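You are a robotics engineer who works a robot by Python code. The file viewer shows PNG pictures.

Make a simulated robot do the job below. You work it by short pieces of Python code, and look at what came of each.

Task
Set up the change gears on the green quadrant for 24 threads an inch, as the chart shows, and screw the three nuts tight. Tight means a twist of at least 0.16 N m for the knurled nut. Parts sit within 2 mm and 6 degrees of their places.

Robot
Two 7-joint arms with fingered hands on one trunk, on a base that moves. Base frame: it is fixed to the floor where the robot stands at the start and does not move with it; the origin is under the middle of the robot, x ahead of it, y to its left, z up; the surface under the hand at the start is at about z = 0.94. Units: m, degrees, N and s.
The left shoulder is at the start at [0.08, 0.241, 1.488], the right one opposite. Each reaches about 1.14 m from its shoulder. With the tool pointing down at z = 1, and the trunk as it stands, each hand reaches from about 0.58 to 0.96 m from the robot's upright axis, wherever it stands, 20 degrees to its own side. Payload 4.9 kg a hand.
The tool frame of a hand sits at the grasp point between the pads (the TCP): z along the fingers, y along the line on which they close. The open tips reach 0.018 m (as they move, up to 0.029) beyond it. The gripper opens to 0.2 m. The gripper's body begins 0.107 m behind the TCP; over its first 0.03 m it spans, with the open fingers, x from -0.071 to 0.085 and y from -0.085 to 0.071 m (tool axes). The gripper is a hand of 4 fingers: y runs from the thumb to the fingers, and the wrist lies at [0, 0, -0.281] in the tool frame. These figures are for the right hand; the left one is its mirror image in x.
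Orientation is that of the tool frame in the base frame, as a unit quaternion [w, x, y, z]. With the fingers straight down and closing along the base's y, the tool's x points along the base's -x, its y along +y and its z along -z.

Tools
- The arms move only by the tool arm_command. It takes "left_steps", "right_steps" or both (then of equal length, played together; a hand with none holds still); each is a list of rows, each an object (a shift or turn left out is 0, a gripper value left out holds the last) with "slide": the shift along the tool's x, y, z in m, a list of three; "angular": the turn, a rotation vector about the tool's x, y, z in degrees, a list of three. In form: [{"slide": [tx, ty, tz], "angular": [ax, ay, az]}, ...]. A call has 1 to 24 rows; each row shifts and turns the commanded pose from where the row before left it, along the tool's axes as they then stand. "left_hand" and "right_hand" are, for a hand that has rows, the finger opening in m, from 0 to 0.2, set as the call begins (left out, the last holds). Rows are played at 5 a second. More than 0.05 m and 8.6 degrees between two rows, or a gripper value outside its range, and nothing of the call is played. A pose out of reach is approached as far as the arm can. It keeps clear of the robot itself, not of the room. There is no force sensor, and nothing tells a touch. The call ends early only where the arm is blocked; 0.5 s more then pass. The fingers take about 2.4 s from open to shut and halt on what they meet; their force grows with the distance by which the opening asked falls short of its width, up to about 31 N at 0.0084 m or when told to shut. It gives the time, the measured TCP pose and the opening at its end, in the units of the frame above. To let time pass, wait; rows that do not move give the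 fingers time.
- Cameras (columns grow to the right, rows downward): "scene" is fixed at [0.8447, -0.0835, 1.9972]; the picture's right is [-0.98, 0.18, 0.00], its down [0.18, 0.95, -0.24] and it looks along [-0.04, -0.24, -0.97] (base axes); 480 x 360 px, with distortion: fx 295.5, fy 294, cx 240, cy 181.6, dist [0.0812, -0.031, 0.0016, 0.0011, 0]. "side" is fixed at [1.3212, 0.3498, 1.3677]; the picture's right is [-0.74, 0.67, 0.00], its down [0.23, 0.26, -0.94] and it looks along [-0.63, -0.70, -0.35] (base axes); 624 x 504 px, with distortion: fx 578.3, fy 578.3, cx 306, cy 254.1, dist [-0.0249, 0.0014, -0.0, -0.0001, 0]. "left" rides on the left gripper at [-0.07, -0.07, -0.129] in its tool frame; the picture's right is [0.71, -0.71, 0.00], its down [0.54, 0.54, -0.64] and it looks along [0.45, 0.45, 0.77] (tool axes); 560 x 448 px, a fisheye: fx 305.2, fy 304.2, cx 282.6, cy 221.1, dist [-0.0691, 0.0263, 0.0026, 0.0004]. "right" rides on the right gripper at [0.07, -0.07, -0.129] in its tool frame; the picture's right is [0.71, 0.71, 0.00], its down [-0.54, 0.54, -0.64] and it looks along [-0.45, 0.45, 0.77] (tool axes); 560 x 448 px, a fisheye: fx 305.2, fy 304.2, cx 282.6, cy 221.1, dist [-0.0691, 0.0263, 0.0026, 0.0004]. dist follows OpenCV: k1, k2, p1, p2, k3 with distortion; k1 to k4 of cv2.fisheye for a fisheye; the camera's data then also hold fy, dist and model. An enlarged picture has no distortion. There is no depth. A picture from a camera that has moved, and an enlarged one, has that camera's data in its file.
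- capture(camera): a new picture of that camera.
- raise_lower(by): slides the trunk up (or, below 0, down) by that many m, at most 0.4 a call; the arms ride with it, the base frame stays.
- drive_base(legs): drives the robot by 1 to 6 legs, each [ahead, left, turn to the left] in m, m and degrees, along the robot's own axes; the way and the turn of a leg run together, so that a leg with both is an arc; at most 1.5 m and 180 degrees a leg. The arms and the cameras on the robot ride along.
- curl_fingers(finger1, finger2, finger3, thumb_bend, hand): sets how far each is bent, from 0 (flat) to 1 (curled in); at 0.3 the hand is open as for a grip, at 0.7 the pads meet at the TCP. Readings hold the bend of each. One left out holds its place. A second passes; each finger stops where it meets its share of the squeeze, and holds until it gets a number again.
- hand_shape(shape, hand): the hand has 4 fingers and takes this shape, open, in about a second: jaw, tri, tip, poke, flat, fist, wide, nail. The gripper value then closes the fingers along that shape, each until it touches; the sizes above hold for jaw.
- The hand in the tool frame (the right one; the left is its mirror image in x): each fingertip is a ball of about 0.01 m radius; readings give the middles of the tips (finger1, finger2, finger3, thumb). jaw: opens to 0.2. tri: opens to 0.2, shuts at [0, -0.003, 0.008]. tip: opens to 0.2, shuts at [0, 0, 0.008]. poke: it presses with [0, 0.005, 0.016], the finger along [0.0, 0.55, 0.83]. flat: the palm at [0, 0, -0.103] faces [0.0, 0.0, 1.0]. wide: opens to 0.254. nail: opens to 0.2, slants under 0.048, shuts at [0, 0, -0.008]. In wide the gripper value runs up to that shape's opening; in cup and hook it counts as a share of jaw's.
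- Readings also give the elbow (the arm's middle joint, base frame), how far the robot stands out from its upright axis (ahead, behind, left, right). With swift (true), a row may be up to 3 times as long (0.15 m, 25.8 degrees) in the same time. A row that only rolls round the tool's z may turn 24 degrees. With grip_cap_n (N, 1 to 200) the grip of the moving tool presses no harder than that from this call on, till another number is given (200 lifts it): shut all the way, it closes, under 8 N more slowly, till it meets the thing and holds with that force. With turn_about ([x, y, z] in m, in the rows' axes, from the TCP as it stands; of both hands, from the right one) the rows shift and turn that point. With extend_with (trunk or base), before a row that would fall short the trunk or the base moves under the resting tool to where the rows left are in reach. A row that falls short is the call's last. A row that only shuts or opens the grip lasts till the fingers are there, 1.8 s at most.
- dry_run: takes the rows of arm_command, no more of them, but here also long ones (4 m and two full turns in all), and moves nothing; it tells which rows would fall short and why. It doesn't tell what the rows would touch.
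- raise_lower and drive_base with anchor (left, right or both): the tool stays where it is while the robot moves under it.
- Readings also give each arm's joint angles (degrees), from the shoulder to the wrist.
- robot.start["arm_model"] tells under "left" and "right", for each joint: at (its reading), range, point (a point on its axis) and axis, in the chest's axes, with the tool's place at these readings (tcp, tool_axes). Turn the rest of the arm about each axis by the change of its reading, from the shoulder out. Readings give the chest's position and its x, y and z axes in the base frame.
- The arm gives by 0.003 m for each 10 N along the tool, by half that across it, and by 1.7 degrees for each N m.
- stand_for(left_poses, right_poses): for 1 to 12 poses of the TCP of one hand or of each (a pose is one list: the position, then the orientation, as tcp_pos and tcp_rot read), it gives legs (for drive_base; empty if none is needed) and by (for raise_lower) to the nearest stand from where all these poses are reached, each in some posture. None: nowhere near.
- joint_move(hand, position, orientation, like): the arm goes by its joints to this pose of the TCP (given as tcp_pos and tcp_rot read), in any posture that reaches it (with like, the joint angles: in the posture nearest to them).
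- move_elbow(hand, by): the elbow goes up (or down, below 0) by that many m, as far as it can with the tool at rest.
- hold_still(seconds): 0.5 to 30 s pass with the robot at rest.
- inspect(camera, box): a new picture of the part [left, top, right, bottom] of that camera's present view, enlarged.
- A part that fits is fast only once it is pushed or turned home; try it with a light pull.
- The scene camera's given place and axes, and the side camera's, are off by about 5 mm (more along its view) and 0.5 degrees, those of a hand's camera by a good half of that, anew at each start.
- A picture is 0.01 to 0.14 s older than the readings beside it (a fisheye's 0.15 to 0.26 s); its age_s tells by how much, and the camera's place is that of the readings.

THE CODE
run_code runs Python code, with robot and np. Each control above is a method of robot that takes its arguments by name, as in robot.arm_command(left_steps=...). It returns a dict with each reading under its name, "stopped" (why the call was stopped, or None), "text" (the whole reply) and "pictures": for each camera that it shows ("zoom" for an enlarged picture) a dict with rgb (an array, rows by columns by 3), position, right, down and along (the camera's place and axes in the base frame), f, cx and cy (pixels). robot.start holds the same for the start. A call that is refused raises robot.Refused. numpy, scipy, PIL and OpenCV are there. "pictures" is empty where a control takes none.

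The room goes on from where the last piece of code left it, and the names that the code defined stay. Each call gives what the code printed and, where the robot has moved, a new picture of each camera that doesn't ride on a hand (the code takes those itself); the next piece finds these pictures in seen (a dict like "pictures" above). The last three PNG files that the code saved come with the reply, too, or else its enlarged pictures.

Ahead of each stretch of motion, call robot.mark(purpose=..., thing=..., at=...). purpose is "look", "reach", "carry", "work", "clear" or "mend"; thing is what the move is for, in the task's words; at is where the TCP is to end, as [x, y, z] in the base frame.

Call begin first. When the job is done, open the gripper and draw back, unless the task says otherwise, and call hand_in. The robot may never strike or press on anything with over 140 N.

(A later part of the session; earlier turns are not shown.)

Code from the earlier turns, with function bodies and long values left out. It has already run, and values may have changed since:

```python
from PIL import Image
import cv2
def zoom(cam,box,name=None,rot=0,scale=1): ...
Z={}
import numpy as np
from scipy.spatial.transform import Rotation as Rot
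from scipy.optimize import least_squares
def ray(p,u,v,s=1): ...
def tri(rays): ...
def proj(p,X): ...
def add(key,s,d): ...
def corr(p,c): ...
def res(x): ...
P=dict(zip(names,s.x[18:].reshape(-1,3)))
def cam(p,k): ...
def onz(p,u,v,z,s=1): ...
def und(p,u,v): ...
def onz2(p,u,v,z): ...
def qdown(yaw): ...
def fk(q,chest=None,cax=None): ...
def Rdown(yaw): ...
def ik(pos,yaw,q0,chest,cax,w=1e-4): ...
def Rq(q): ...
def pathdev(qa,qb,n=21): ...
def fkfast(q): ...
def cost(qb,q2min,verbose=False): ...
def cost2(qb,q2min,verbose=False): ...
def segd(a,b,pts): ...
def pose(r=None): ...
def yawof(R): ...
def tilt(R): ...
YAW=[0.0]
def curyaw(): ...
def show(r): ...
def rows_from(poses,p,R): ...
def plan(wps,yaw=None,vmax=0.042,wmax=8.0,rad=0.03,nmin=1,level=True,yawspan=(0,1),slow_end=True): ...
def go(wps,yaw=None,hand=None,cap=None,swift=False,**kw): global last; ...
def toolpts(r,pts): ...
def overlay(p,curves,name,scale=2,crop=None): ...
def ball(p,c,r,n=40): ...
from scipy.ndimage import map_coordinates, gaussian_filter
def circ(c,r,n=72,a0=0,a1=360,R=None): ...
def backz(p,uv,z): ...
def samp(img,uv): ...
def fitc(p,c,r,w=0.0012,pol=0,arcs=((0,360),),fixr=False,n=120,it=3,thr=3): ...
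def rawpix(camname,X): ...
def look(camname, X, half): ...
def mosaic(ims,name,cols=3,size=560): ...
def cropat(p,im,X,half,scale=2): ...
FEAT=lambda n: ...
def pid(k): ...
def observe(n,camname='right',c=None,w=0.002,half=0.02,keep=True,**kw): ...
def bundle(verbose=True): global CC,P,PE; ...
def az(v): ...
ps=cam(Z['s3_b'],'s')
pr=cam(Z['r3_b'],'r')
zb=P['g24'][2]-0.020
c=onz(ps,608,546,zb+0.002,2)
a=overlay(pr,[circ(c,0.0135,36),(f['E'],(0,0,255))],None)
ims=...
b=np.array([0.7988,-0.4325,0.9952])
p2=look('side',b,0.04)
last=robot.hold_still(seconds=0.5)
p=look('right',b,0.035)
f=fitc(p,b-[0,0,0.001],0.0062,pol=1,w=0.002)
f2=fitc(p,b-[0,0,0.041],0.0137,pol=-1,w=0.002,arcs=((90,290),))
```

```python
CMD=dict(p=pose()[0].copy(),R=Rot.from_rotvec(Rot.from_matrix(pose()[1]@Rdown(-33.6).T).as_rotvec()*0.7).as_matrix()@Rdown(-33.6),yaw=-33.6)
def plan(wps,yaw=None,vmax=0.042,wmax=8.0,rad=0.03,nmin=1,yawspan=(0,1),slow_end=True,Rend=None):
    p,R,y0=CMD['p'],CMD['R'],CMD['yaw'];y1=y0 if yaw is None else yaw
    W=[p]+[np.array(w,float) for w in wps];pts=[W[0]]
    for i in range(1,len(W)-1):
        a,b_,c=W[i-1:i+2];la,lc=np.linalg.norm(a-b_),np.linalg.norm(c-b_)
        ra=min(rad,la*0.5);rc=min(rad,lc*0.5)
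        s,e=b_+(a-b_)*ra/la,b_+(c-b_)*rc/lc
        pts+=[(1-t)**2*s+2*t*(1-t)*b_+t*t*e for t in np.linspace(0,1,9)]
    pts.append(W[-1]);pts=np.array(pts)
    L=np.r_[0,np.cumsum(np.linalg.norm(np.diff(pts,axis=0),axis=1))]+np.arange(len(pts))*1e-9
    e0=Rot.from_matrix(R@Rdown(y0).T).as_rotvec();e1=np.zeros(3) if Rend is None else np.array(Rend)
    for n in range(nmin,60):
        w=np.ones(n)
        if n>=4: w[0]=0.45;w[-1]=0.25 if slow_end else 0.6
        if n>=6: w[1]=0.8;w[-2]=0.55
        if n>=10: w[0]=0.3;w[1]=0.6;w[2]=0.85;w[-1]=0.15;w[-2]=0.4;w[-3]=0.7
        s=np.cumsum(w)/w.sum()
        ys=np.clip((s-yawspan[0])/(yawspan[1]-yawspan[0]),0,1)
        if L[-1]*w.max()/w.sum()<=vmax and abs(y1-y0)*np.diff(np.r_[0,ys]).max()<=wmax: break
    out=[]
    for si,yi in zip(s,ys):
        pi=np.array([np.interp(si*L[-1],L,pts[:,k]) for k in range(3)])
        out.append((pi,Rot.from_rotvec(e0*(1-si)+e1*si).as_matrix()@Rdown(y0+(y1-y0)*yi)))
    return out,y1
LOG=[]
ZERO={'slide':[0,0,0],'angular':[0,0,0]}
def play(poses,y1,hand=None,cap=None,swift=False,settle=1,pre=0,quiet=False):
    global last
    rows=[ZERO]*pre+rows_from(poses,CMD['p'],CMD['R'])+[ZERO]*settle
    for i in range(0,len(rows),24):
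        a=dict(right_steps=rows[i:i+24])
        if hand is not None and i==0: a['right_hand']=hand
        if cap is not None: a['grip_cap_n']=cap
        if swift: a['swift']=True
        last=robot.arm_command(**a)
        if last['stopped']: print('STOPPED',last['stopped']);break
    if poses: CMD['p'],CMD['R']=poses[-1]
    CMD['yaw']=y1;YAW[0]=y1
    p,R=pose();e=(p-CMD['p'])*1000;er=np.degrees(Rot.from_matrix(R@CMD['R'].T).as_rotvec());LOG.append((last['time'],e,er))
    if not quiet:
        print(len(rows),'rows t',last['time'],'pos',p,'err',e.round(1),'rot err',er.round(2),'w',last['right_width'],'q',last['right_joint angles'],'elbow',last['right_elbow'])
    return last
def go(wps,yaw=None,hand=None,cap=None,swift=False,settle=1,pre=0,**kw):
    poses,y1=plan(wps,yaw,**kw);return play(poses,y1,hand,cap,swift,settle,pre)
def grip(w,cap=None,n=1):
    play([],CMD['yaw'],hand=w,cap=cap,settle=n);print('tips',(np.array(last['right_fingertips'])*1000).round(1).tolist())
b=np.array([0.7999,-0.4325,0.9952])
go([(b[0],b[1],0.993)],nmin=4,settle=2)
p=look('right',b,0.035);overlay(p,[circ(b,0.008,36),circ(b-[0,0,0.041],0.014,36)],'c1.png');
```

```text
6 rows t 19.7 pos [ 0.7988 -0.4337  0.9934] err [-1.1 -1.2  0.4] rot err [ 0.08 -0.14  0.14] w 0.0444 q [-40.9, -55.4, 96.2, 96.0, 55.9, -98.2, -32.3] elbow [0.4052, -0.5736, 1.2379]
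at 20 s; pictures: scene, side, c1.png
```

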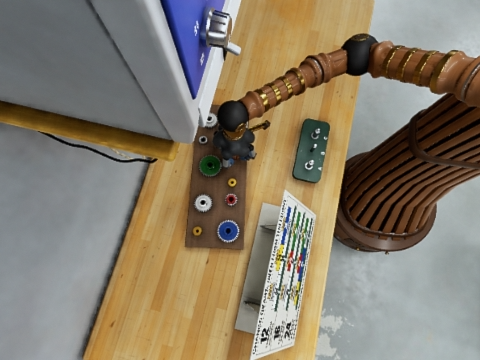

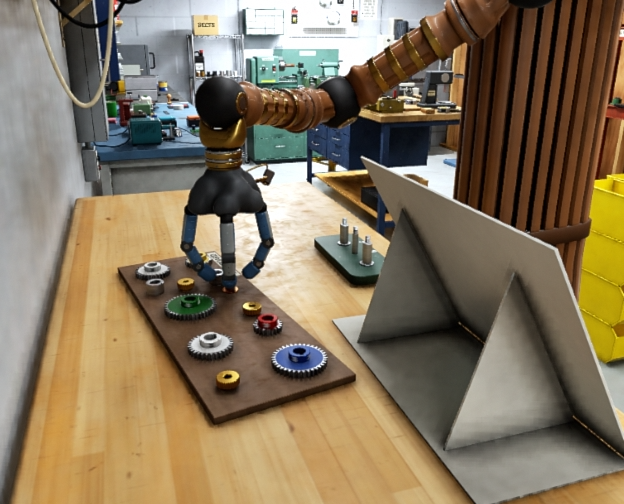

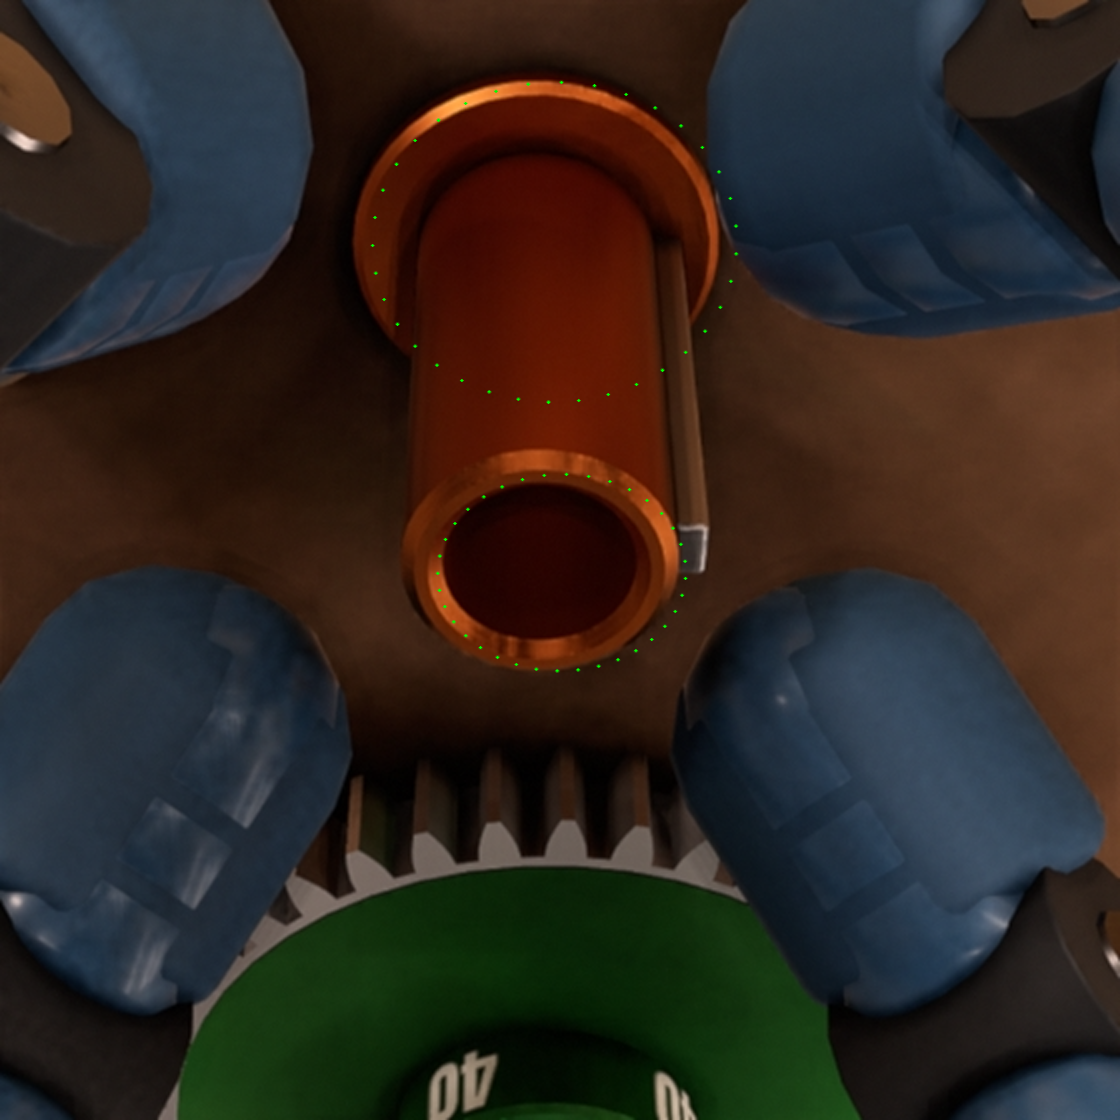

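```python
grip(0.0,cap=12)
p=look('right',b,0.035);overlay(p,[circ(b,0.008,36),circ(b-[0,0,0.041],0.014,36)],'c1.png')
p2=look('side',b,0.04);overlay(p2,[circ(b,0.008,36),circ(b-[0,0,0.041],0.014,36)]+[(ball(p2,c,0.01),(255,0,0)) for c in toolpts(last,last['right_fingertips'])],'c2.png');
```

```text
1 rows t 21.6 pos [ 0.7987 -0.4337  0.9933] err [-1.2 -1.2  0.3] rot err [ 0.08 -0.14  0.14] w 0.0133 q [-40.9, -55.4, 96.2, 96.1, 55.9, -98.2, -32.3] elbow [0.4052, -0.5736, 1.2379]
tips [[15.5, -0.6, 7.2], [0.0, 14.9, 7.6], [-15.8, -0.1, 7.4], [0.3, -16.3, 8.2]]
at 22 s; pictures: scene, side, c1.png, c2.png
```

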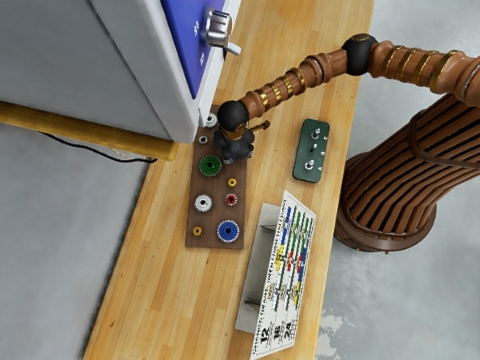

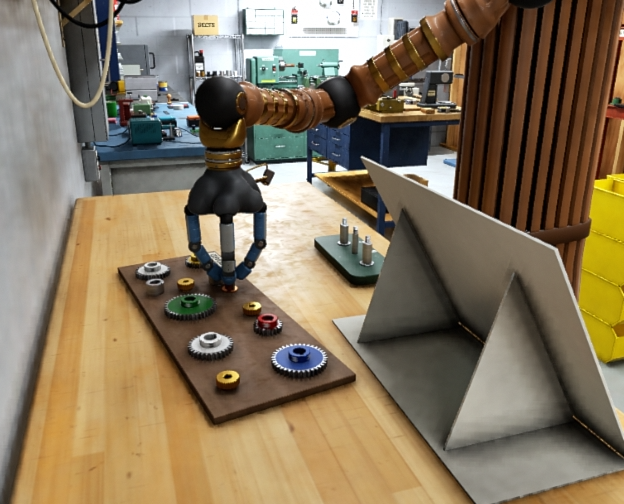

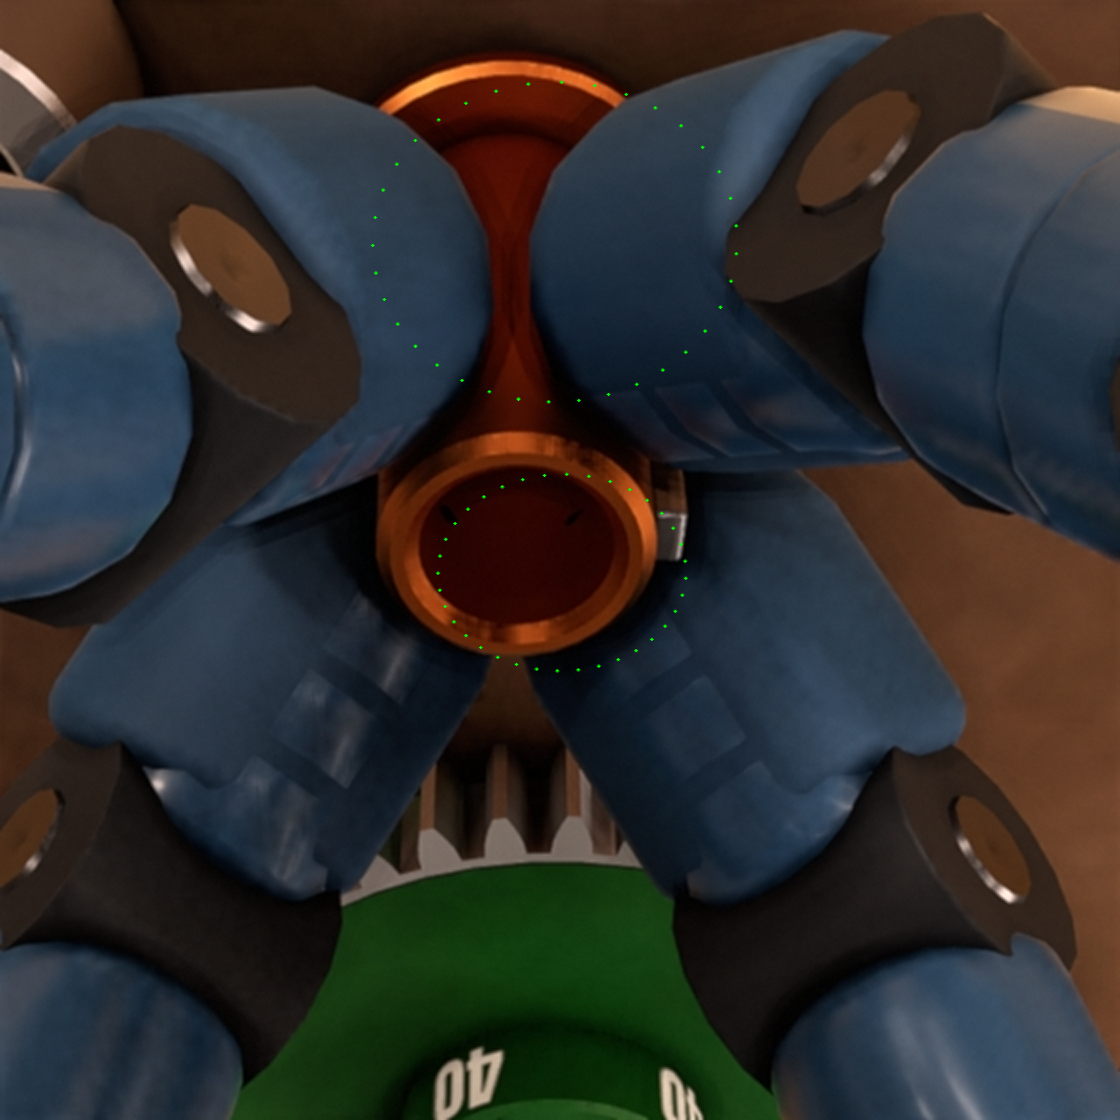

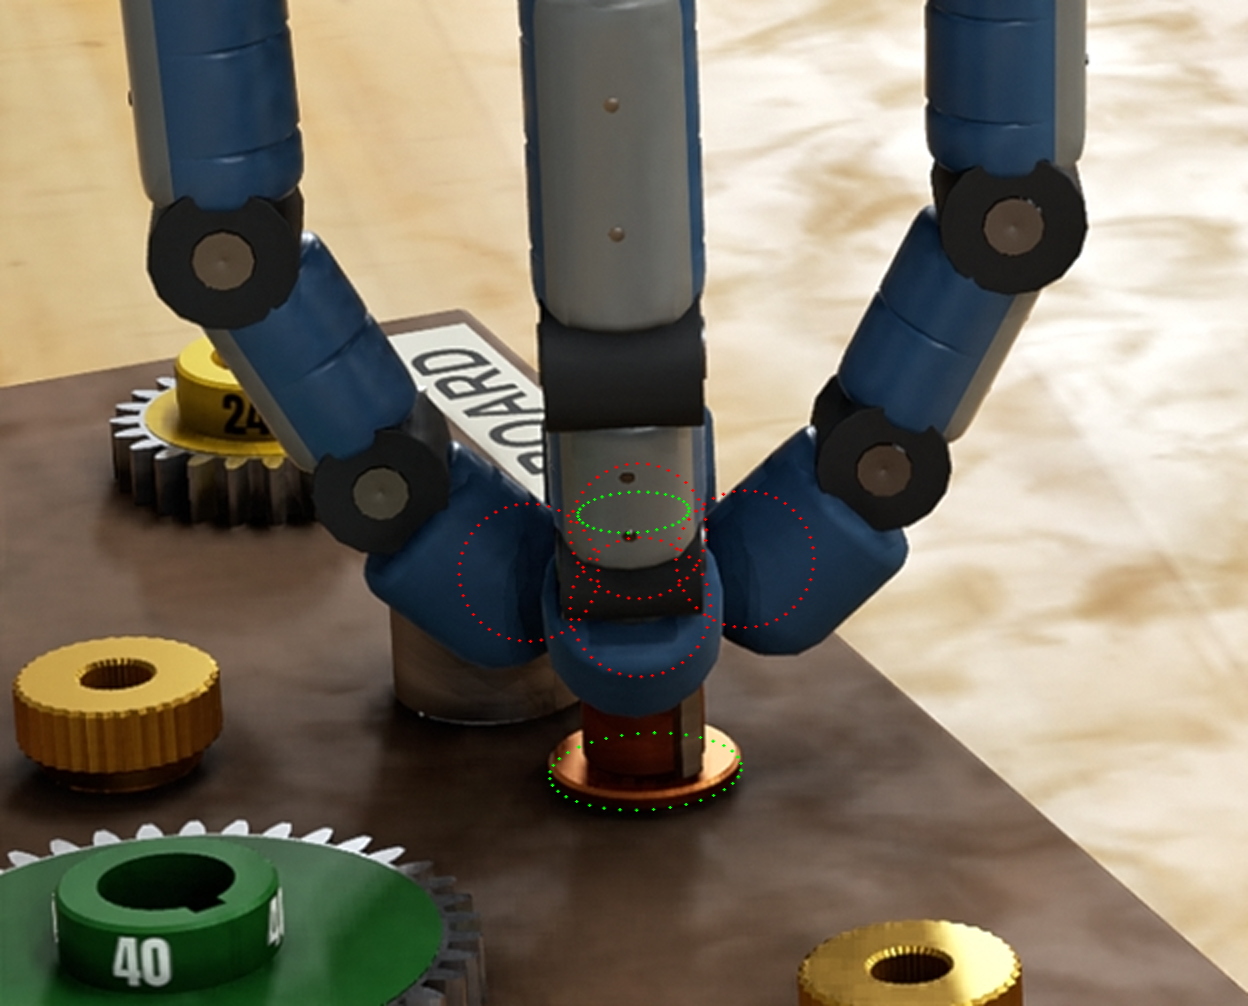

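```python
B=P['B'].copy();print(P['A'],P['B'],P['C'],az(P['A']-P['C']))
robot.mark(purpose='carry',thing='keyed bush',at=[B[0],B[1],1.002])
c0=CMD['p'].copy()
go([c0+[0,0,0.085],(B[0],B[1],1.09),(B[0],B[1],1.066)],yaw=-69.2,rad=0.05,yawspan=(0.15,0.9),settle=3)
r=robot.capture(camera='right');Image.fromarray(r['pictures']['right']['rgb']).resize((1120,896)).save('c3.png')
ps=look('side',B,0.05);overlay(ps,[circ(B,0.004,24)],'c1.png')
pr=look('right',B,0.035);overlay(pr,[circ(B,0.004,24),circ(B-[0,0,0.058],0.006,24)],'c2.png');
```

```text
[ 0.5426 -0.3443  1.0189] [ 0.518  -0.3995  1.0188] [ 0.4934 -0.4546  1.0189] 65.9549045530084
15 rows t 24.8 pos [ 0.5178 -0.4015  1.0669] err [-0.2 -2.   0.9] rot err [ 0.09 -0.07 -0.02] w 0.0133 q [-4.2, -55.1, 77.9, 142.0, 58.7, -109.9, 15.3] elbow [0.1782, -0.6115, 1.2241]
at 25 s; pictures: scene, side, c3.png, c1.png, c2.png
```

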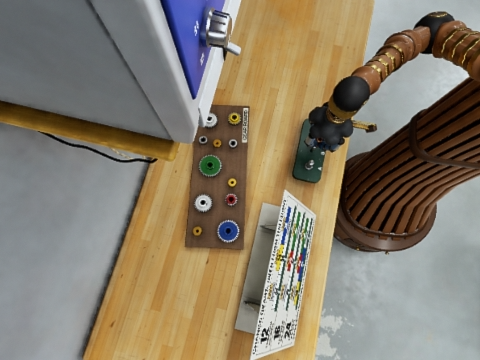

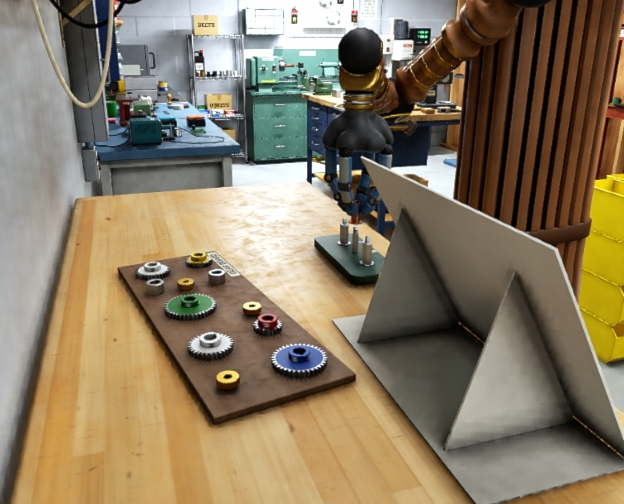

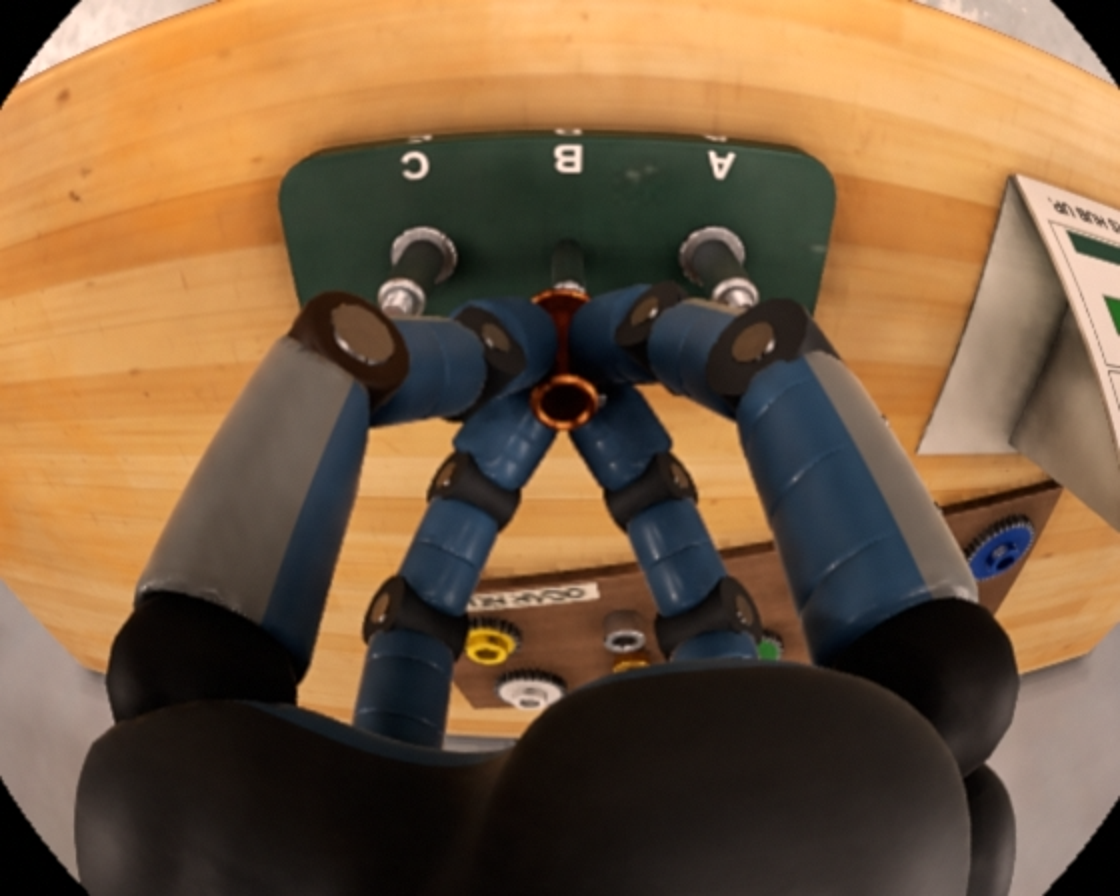

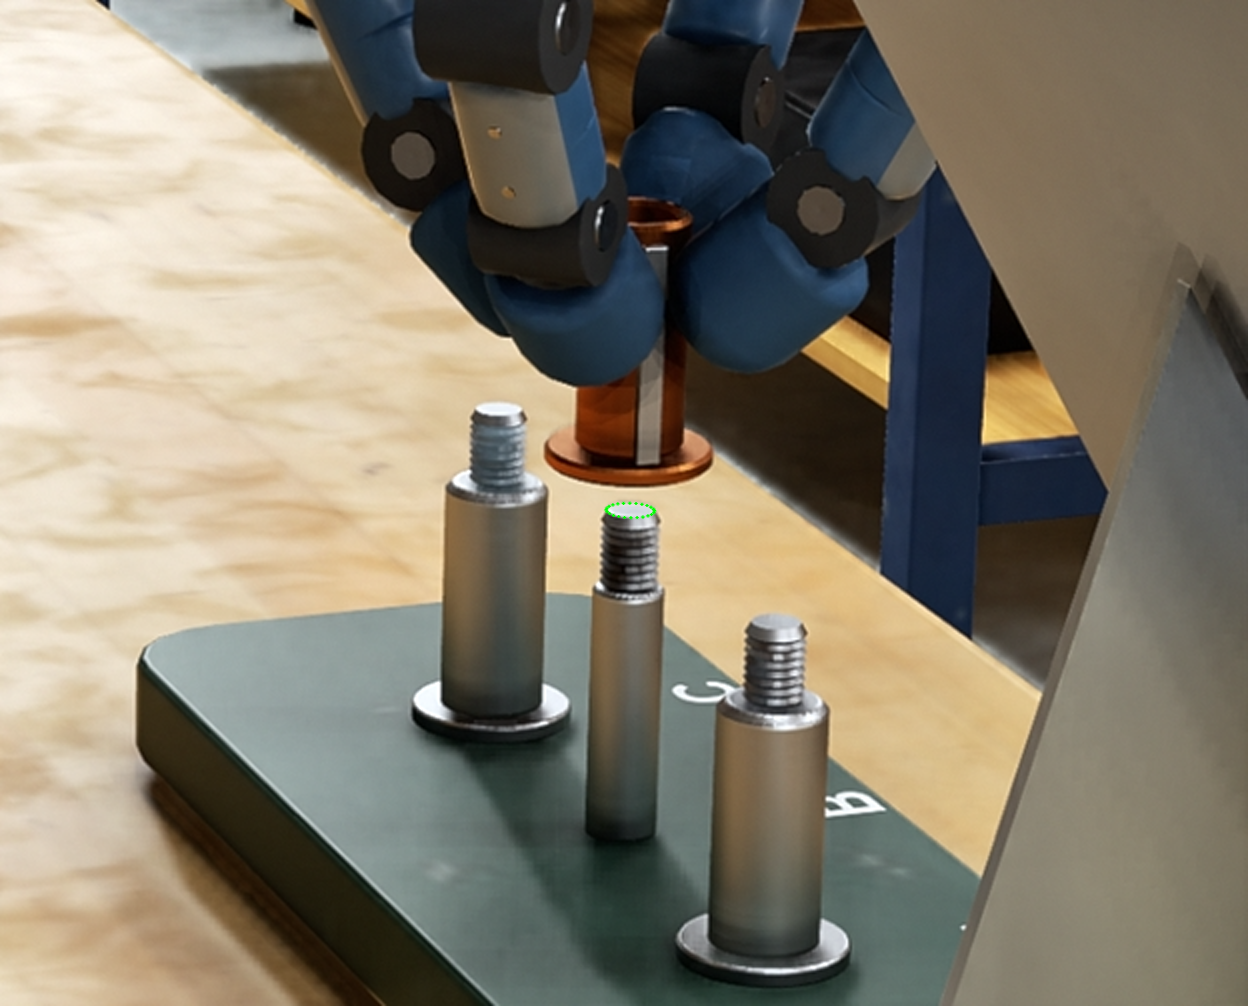

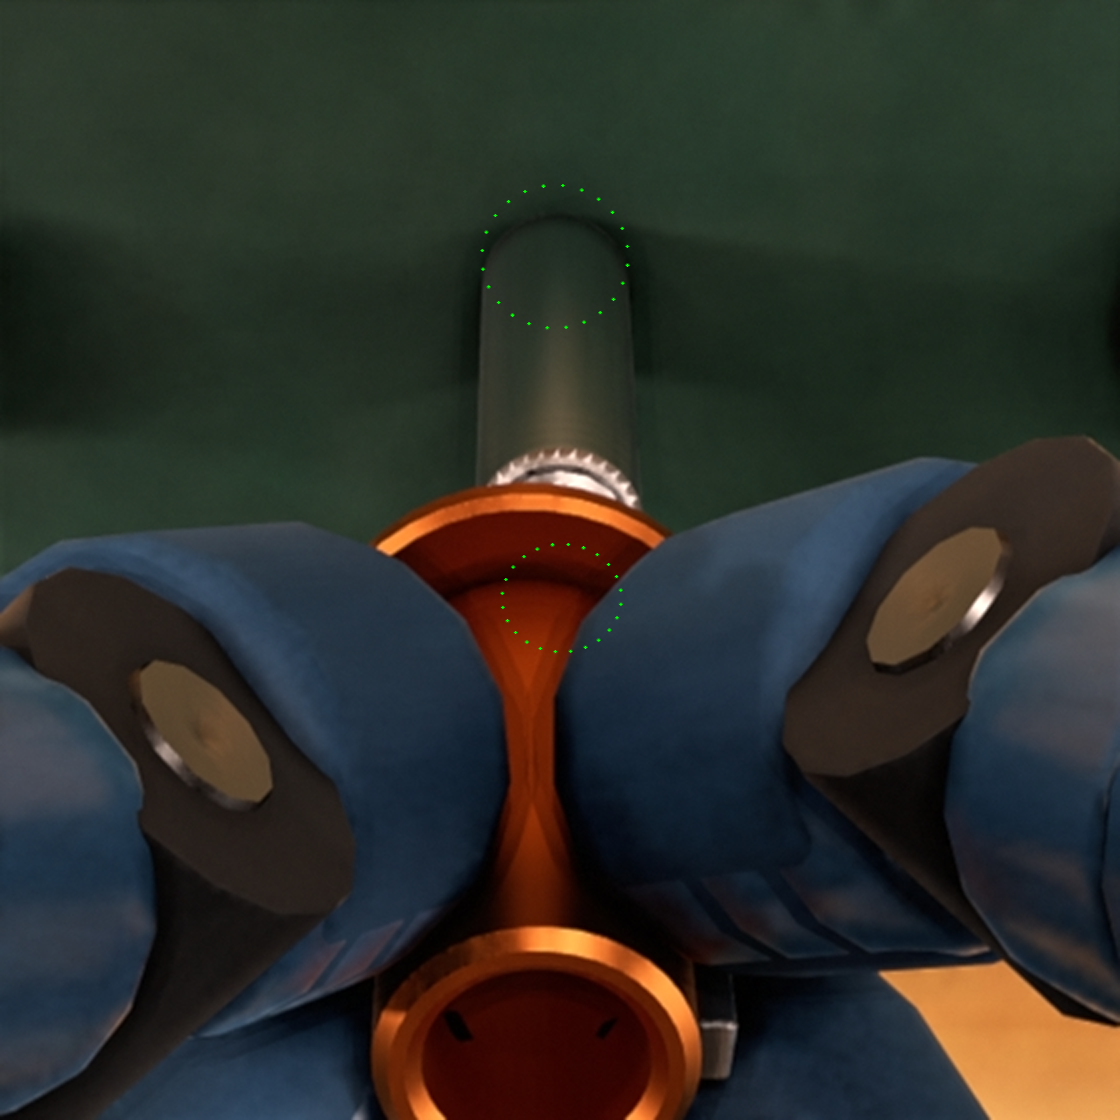

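```python
def finger_caps(r=None):
    r=r or last;caps=[]
    for t in r['right_fingertips']:
        t=np.array(t);rad=np.linalg.norm(t[:2]);e=np.r_[t[:2]/rad,0];z=np.array([0,0,1.])
        dip=e*(rad+0.0225)+z*(t[2]-0.0145);pip=e*(0.054+0.5*rad)+z*(-0.044);mcp=e*0.056+z*(-0.103)
        ch=toolpts(r,[t+e*0.003,dip,pip,mcp])
        caps+=[(ch[0],ch[1],0.0148),(ch[1],ch[2],0.0145),(ch[2],ch[3],0.0155)]
    ch=toolpts(r,[[0,0,-0.17],[0,0,-0.3]]);caps.append((ch[0],ch[1],0.068))
    return caps
def visible(o,X,cyls,caps):
    D=o-X;L=np.linalg.norm(D,axis=1);D=D/L[:,None];ok=np.ones(len(X),bool)
    for (c,r,z0,z1) in cyls:
        q=X[:,:2]-np.array(c)[:2];a=(D[:,:2]**2).sum(1);bb=(q*D[:,:2]).sum(1);cc=(q**2).sum(1)-(r-0.0004)**2
        disc=bb*bb-a*cc;s=np.sqrt(np.maximum(disc,0));t0=(-bb-s)/a;t1=(-bb+s)/a
        ta=(z0+0.0004-X[:,2])/D[:,2];tb=(z1-0.0004-X[:,2])/D[:,2]
        ok&=~((disc>0)&(np.minimum(t1,tb)>np.maximum(np.maximum(t0,ta),0)))
    for a,b_,r in caps:
        for s in np.linspace(0,1,8):
            c=a+(b_-a)*s;t=np.clip(((c-X)*D).sum(1),0,L);ok&=np.linalg.norm(X+D*t[:,None]-c,axis=1)>r
    return ok
def prim(kind,c,o,*a,R=np.eye(3)):
    c=np.array(c,float)
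    if kind=='c':   # r, dz, side ('all','near','far')
        r,dz,side=a[:3];n=max(24,int(r*5000));t=np.linspace(0,2*np.pi,n,endpoint=False)
        a0=np.arctan2(*(o-c)[1::-1]);
        if side=='near': t=a0+np.linspace(-1.45,1.45,n//2)
        if side=='far': t=a0+np.pi+np.linspace(-1.45,1.45,n//2)
        X=np.stack([r*np.cos(t),r*np.sin(t),dz+0*t],1);T=np.stack([-np.sin(t),np.cos(t),0*t],1)
    else:           # silhouette r, dz0, dz1
        r,z0,z1=a[:3];v=(o-c)[:2];d=np.linalg.norm(v);a0=np.arctan2(v[1],v[0]);h=np.arccos(min(r/d,1))
        zs=np.linspace(z0,z1,max(4,int(a[3] if len(a)>3 else 14)))
        X=np.array([[r*np.cos(a0+s*h),r*np.sin(a0+s*h),z] for s in (1,-1) for z in zs]);T=np.tile([0,0,1.],(len(X),1))
    return c+X@R.T,T@R.T
def blur(p):
    if 'blur' not in p: p['blur']=gaussian_filter(p['rgb'].astype(float),(0.8,0.8,0))
    return p['blur']
def fitmodel(fn,x0,sd,occl,ws=(1.5,0.9,0.6,0.45),thr=2.5,xprior=None):
    # fn(x) -> list of (picture, X, T); ws: search half widths in mm
    x=np.array(x0,float);sd=np.array(sd,float);xp=x.copy() if xprior is None else np.array(xprior,float)
    for w in ws:
        items=fn(x);meas=[]
        for p,X,T in items:
            uv=proj(p,X);tt=proj(p,X+T*1e-4)-uv;nn=np.stack([-tt[:,1],tt[:,0]],1);nn/=np.linalg.norm(nn,axis=1)[:,None]+1e-12
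            sc=p['f']/((X-p['position'])@p['along'])/1000;H,W=p['rgb'].shape[:2]
            wp=np.maximum(w*sc,1.6)
            ds=np.linspace(-1,1,33)[None]*wp[:,None]
            I=samp(blur(p),uv[:,None]+nn[:,None]*ds[...,None]);g=np.linalg.norm(np.gradient(I,axis=1),axis=2)/1.73/(ds[:,1]-ds[:,0])[:,None]
            j=g.argmax(1);ii=np.arange(len(X));jj=j.clip(1,31);den=g[ii,jj-1]-2*g[ii,jj]+g[ii,jj+1]
            off=(0.5*(g[ii,jj-1]-g[ii,jj+1])/np.minimum(den,-1e-9)).clip(-1,1)
            ok=(j>0)&(j<32)&(g[ii,j]>thr)&(uv[:,0]>3)&(uv[:,0]<W-4)&(uv[:,1]>3)&(uv[:,1]<H-4)&occl(p,X,x)
            meas.append((ok,uv+nn*(ds[ii,jj]+off*(ds[:,1]-ds[:,0]))[:,None],nn))
        def res(y):
            out=[(((proj(p,X)-m)*nn).sum(1))[ok]/0.6 for (p,X,T),(ok,m,nn) in zip(fn(y),meas)]
            r=np.concatenate(out);r=np.sign(r)*np.sqrt(np.log1p(r*r))*0.6
            return np.r_[r,(y-xp)/sd]
        s=least_squares(res,x,x_scale=sd,max_nfev=25);x=s.x
    err=np.sqrt(np.diag(np.linalg.inv(s.jac.T@s.jac)))
    return x,err,[(p,X,ok,m) for (p,X,T),(ok,m,nn) in zip(fn(x),meas)]
def drawfit(out,name,centers=None,half=0.03,size=620,scale=3):
    keys=[];
    for p,X,ok,m in out:
        if not any(p['rgb'] is k['rgb'] for k in keys): keys.append(p)
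    ims=[]
    for k in keys:
        im=overlay(k,[X[ok] for p,X,ok,m in out if p['rgb'] is k['rgb'] and ok.any()],None,scale)
        ims.append(im if centers is None else cropat(k,im,centers,half,scale))
    mosaic(ims,name,min(3,len(ims)) if len(ims)!=4 else 2,size)
def pert(p,e,piv):
    q=dict(p);blur(p);q['blur']=p['blur'];R=Rot.from_rotvec(e[3:]).as_matrix()
    q['position']=piv+R@(p['position']-piv)+e[:3]
    for k in ('right','down','along'): q[k]=R@p[k]
    return q
# stud dimensions from the side picture
ps=look('side',P['B']-[0,0,0.025],0.05)
def fn(x):
    it=[]
    for i,n in enumerate('ACB'):
        c=P[n]+np.array([-0.68,0.73,0])*x[i];o=ps['position']
        if n!='B': prs=[('s',x[3],-0.048,-0.018),('c',x[4],x[5],'far'),('c',x[4],x[6],'near'),('c',x[3],x[7],'near')]
        else: prs=[('s',x[8],-0.052,-0.018),('c',x[8],x[9],'near')]
        it+=[(ps,*prim(k[0],c,o,*k[1:])) for k in prs]
    return it
x,e,out=fitmodel(fn,[0,0,0,0.009,0.014,-0.054,-0.0565,-0.0535,0.006,-0.0565],[0.001]*10,lambda p,X,x:visible(p['position'],X,[(P[n],0.009,0.96,1.005) for n in 'AC'],[]),ws=(0.8,0.6,0.5))
print((x*1000).round(2),(e*1000).round(2))
drawfit(out,'c1.png',P['B']-[0,0,0.03],0.05,1200)
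```

```text
Traceback (most recent call last):
  File "code32", line 84, in <module>
    x,e,out=fitmodel(fn,[0,0,0,0.009,0.014,-0.054,-0.0565,-0.0535,0.006,-0.0565],[0.001]*10,lambda p,X,x:visible(p['position'],X,[(P[n],0.009,0.96,1.005) for n in 'AC'],[]),ws=(0.8,0.6,0.5))
            ~~~~~~~~^^^^^^^^^^^^^^^^^^^^^^^^^^^^^^^^^^^^^^^^^^^^^^^^^^^^^^^^^^^^^^^^^^^^^^^^^^^^^^^^^^^^^^^^^^^^^^^^^^^^^^^^^^^^^^^^^^^^^^^^^^^^^^^^^^^^^^^^^^^^^^^^^^^^^^^^^^^^^^^^^^^^^^^^^^
  File "code32", line 57, in fitmodel
    s=least_squares(res,x,x_scale=sd,max_nfev=25);x=s.x
  File "code32", line 54, in res
    out=[(((proj(p,X)-m)*nn).sum(1))[ok]/0.6 for (p,X,T),(ok,m,nn) in zip(fn(y),meas)]
            ~~~~~~~~~^~
ValueError: operands could not be broadcast together with shapes (34,2) (35,2)
at 25 s; pictures: 135_zoom.png
```

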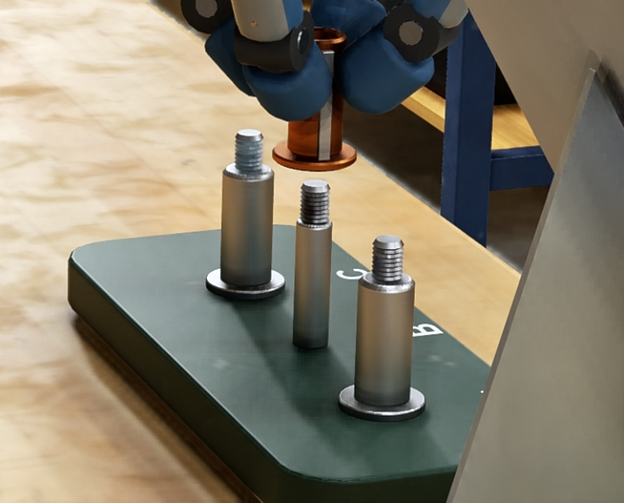

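```python
def prim(kind,c,o,*a,R=np.eye(3)):
    c=np.array(c,float)
    if kind=='c':
        r,dz,side=a[:3];n=a[3] if len(a)>3 else 60;t=np.linspace(0,2*np.pi,n,endpoint=False)
        a0=np.arctan2(*(o-c)[1::-1])
        if side=='near': t=a0+np.linspace(-1.45,1.45,n//2)
        if side=='far': t=a0+np.pi+np.linspace(-1.45,1.45,n//2)
        X=np.stack([r*np.cos(t),r*np.sin(t),dz+0*t],1);T=np.stack([-np.sin(t),np.cos(t),0*t],1)
    else:
        r,z0,z1=a[:3];v=(o-c)[:2];d=np.linalg.norm(v);a0=np.arctan2(v[1],v[0]);h=np.arccos(min(r/d,1))
        zs=np.linspace(z0,z1,a[3] if len(a)>3 else 14)
        X=np.array([[r*np.cos(a0+s*h),r*np.sin(a0+s*h),z] for s in (1,-1) for z in zs]);T=np.tile([0,0,1.],(len(X),1))
    return c+X@R.T,T@R.T
x,e,out=fitmodel(fn,[0,0,0,0.009,0.014,-0.054,-0.0565,-0.0535,0.006,-0.0565],[0.001]*10,lambda p,X,x:visible(p['position'],X,[(P[n],0.009,0.96,1.005) for n in 'AC'],[]),ws=(0.8,0.6,0.5))
print((x*1000).round(2),(e*1000).round(2))
drawfit(out,'c1.png',P['B']-[0,0,0.03],0.05,1200)
```

```text
[  0.24   0.18   0.22   8.98  13.7  -53.72 -56.94 -53.74   5.95 -56.  ] [0.05 0.06 0.07 0.05 0.13 0.14 0.11 0.08 0.07 0.12]
at 25 s; pictures: c1.png
```

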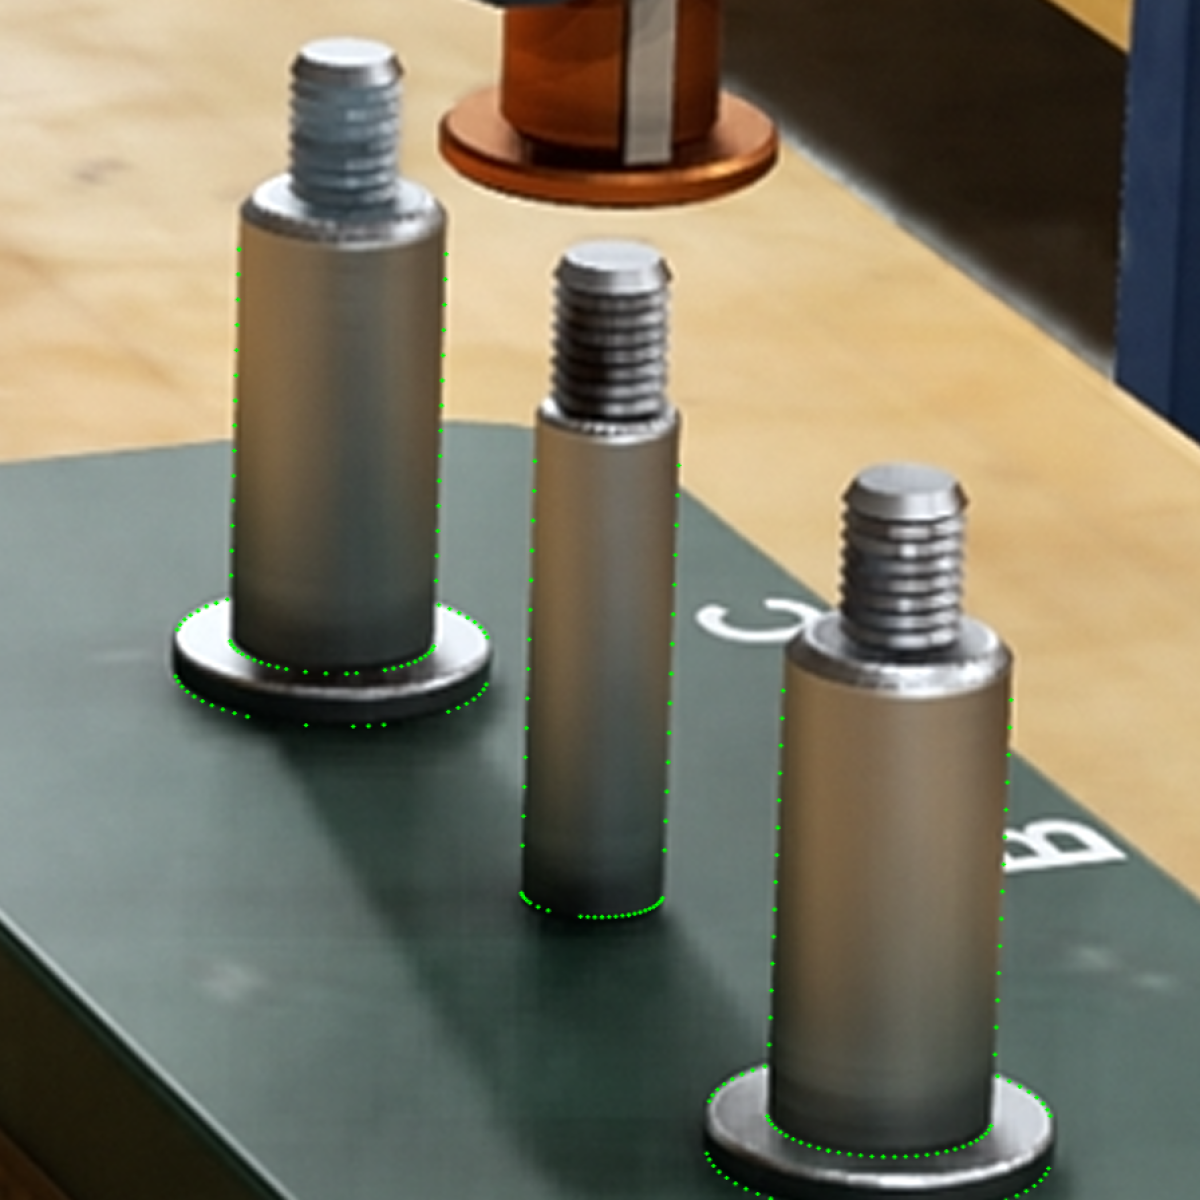

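```python
Z0=P['B'][2]-0.0537
STUD={n:[('c',0.004,0,'all',30),('s',0.009,-0.05,-0.017),('c',0.0136,-0.0537,'all',50),('c',0.009,-0.0537,'near',30)] for n in 'AC'}
STUD['B']=[('c',0.004,0,'all',30),('s',0.006,-0.054,-0.017)]
STATIC=[(P[n].copy(),k) for n in 'ABC' for k in STUD[n]]     # (centre, primitive)
SCYL=[(P[n].copy(),0.009 if n!='B' else 0.006,0.96,1.005) for n in 'ABC']+[(P[n].copy(),0.005,1.005,1.0188) for n in 'ABC']
PART={'bush':dict(pr=[('c',0.0139,0.0003,'near'),('c',0.0137,0.0028,'far'),('s',0.009,0.005,0.04),('c',0.0089,0.0421,'far',40),('c',0.0062,0.0421,'far',40)],cy=[(0.014,0,0.003),(0.009,0.003,0.0425)],h=0.043)}
def hold_fit(kind,c0,stud,tiltsd=0.02,ws=(2.5,1.5,0.9,0.6,0.45),scene=False,extra=None,name='c1.png',half=0.04,possd=0.003,draw=True):
    M=PART[kind];c0=np.array(c0,float);piv=pose()[0]
    ps=look('side',(c0+P[stud])/2,0.04)
    hp=[look('right',c0+[0,0,M['h']*0.5],half)]+[look('right',P[n]-[0,0,0.03],0.03) for n in 'ABC']
    caps=finger_caps()
    def fn(x):
        c=c0+x[:3];R=Rot.from_rotvec([x[3],x[4],0]).as_matrix();c=c+np.array([0,0,M['h']/2])-R@[0,0,M['h']/2]
        s=pert(ps,np.r_[np.array([-0.68,0.73,0])*x[11]+[0,0,x[12]],0,0,0],piv);H=[pert(h,x[5:11],piv) for h in hp]
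        it=[]
        for q in (s,H[0]):
            L=[prim(k[0],c,q['position'],*k[1:],R=R) for k in M['pr']];it.append((q,np.vstack([l[0] for l in L]),np.vstack([l[1] for l in L])))
        L=[prim(k[0],cc,s['position'],*k[1:]) for cc,k in STATIC];it.append((s,np.vstack([l[0] for l in L]),np.vstack([l[1] for l in L])))
        for h,n in zip(H[1:],'ABC'):
            L=[prim(k[0],cc,h['position'],*k[1:]) for cc,k in STATIC if np.linalg.norm((cc-P[n])[:2])<0.01];it.append((h,np.vstack([l[0] for l in L]),np.vstack([l[1] for l in L])))
        return it
    def occl(p,X,x):
        c=c0+x[:3];return visible(p['position'],X,SCYL+[(c,r,c[2]+a,c[2]+b_) for r,a,b_ in M['cy']],caps)
    sd=[possd]*3+[tiltsd]*2+[0.001]*3+[np.radians(0.2)]*3+[0.0005]*2
    x,e,out=fitmodel(fn,np.zeros(13),sd,occl,ws=ws)
    c=c0+x[:3];print('part-stud mm',((c-P[stud])*1000).round(2),'+-',(e[:3]*1000).round(2),'tilt rotvec deg',np.degrees(x[3:5]).round(2),'+-',np.degrees(e[3:5]).round(2),'cam err',(x[5:8]*1000).round(2),np.degrees(x[8:11]).round(2),'side',(x[11:]*1000).round(2),'n',[int(o[2].sum()) for o in out])
    if draw: drawfit(out,name,None,size=600)
    return dict(c=c,tilt=x[3:5],cam=x[5:11],out=out,hp=pert(hp[0],x[5:11],piv),ps=out[0][0])
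F=hold_fit('bush',P['B']+[-0.0013,-0.002,0.007],'B')
```

```text
part-stud mm [-0.78 -1.9   7.87] +- [0.17 0.13 0.09] tilt rotvec deg [-0.6   0.49] +- [0.31 0.26] cam err [-1.62  0.9   0.8 ] [-0.12 -0.07 -0.1 ] side [-0.18  0.13] n [68, 26, 261, 42, 22, 41]
at 25 s; pictures: c1.png
```

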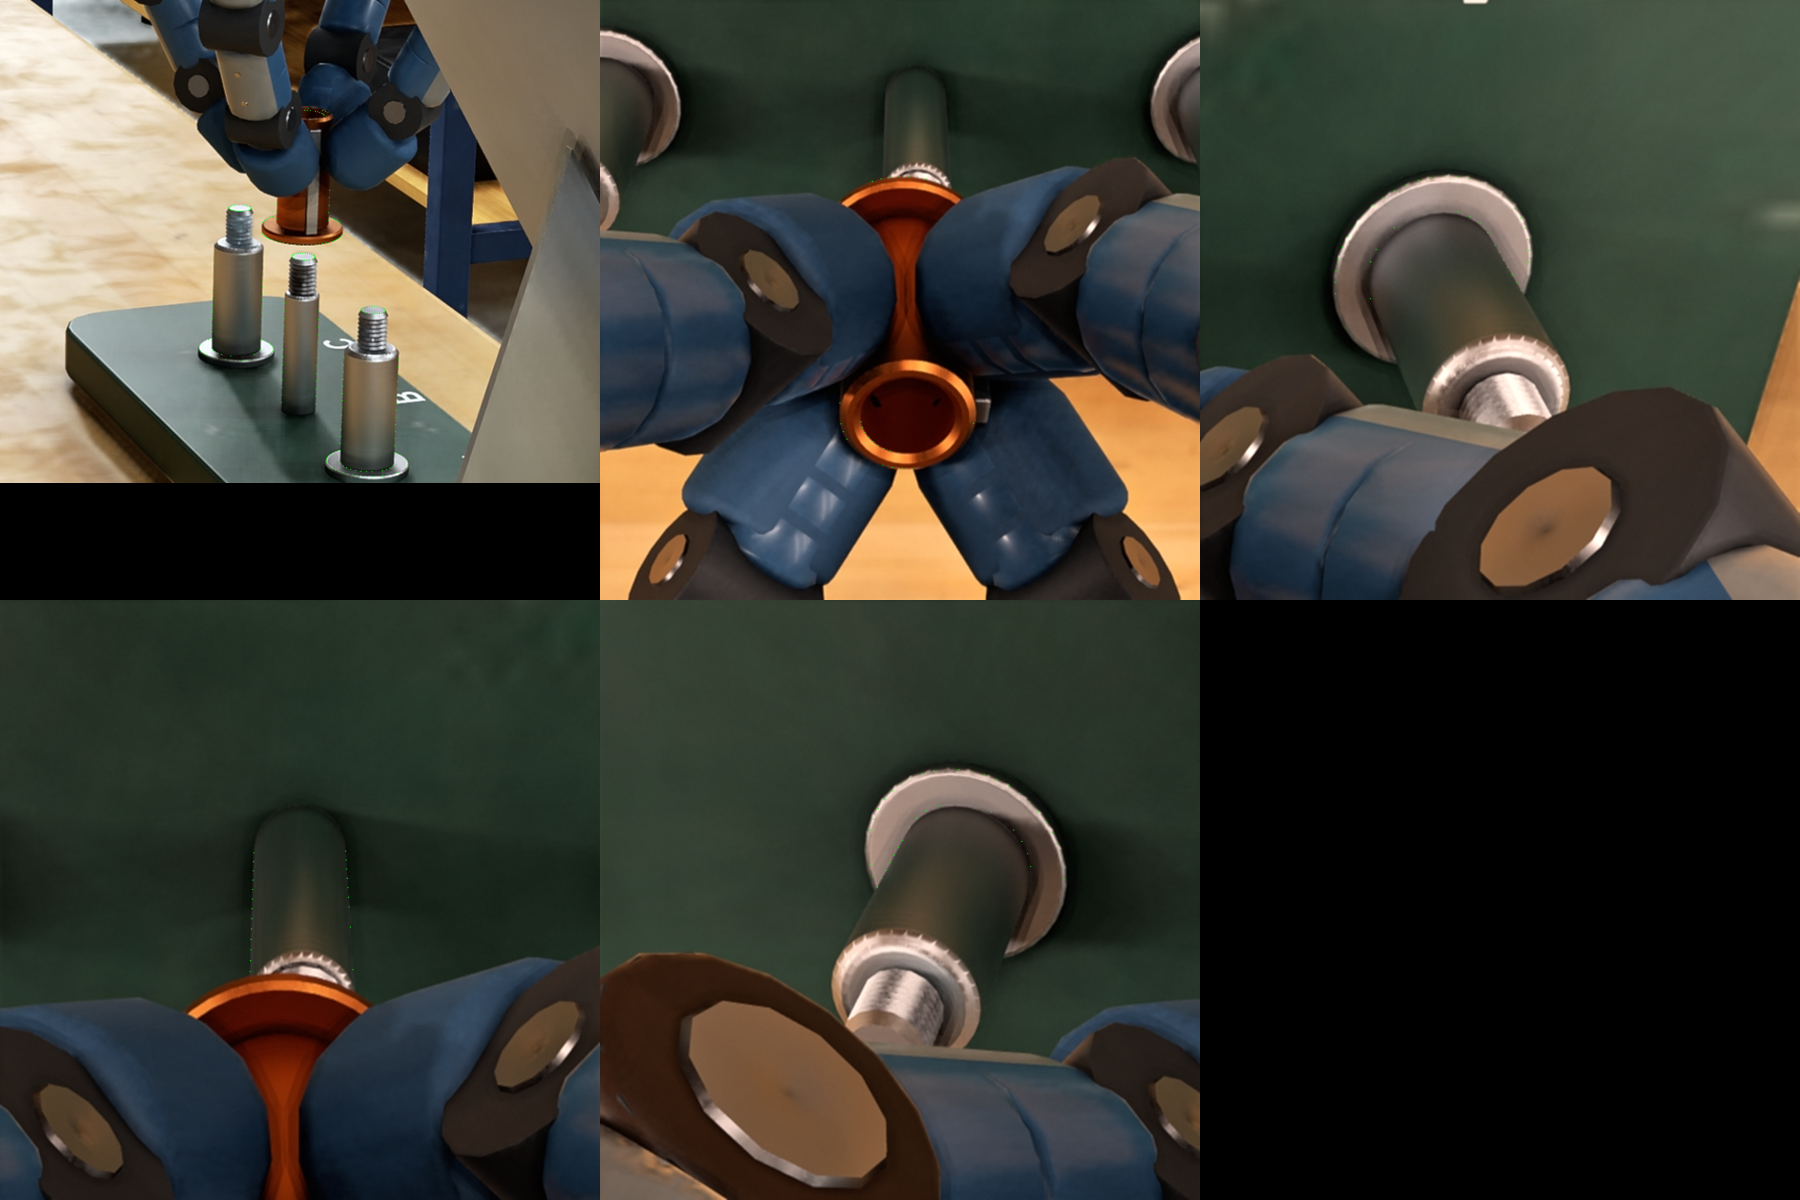

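```python
def overlay(p,curves,name,scale=2,crop=None):
    im=cv2.resize(np.ascontiguousarray(p['rgb']),None,fx=scale,fy=scale,interpolation=cv2.INTER_CUBIC)
    for c in curves:
        col=(0,255,0)
        if isinstance(c,tuple): c,col=c
        uv=(proj(p,c)+0.5)*scale-0.5
        for u,v in uv:
            if abs(u)<5000 and abs(v)<5000: cv2.circle(im,(int(round(u*8)),int(round(v*8))),int(6*scale),col,-1,cv2.LINE_AA,3)
    if crop: im=im[crop[1]:crop[3],crop[0]:crop[2]]
    if name: Image.fromarray(im).save(name)
    return im
c0=CMD['p'].copy();d=np.array([0.001,0.00205,0])
go([c0+d+[0,0,-0.003],c0+d+[0,0,-0.018]],vmax=0.006,rad=0.003,settle=2)
F=hold_fit('bush',F['c']+d+[0,0,-0.018],'B')
```

```text
7 rows t 26.3 pos [ 0.5192 -0.398   1.0468] err [ 0.2 -0.6 -1.2] rot err [ 0.09 -0.07 -0.02] w 0.0133 q [-3.3, -54.6, 74.9, 141.0, 56.1, -108.2, 14.5] elbow [0.1697, -0.6048, 1.2199]
part-stud mm [  0.     0.6  -11.04] +- [0.15 0.13 0.09] tilt rotvec deg [-0.38  0.14] +- [0.32 0.24] cam err [-0.42 -0.33  0.24] [-0.11 -0.11 -0.08] side [-0.18  0.16] n [68, 36, 207, 22, 14, 20]
at 26 s; pictures: scene, side, c1.png
```

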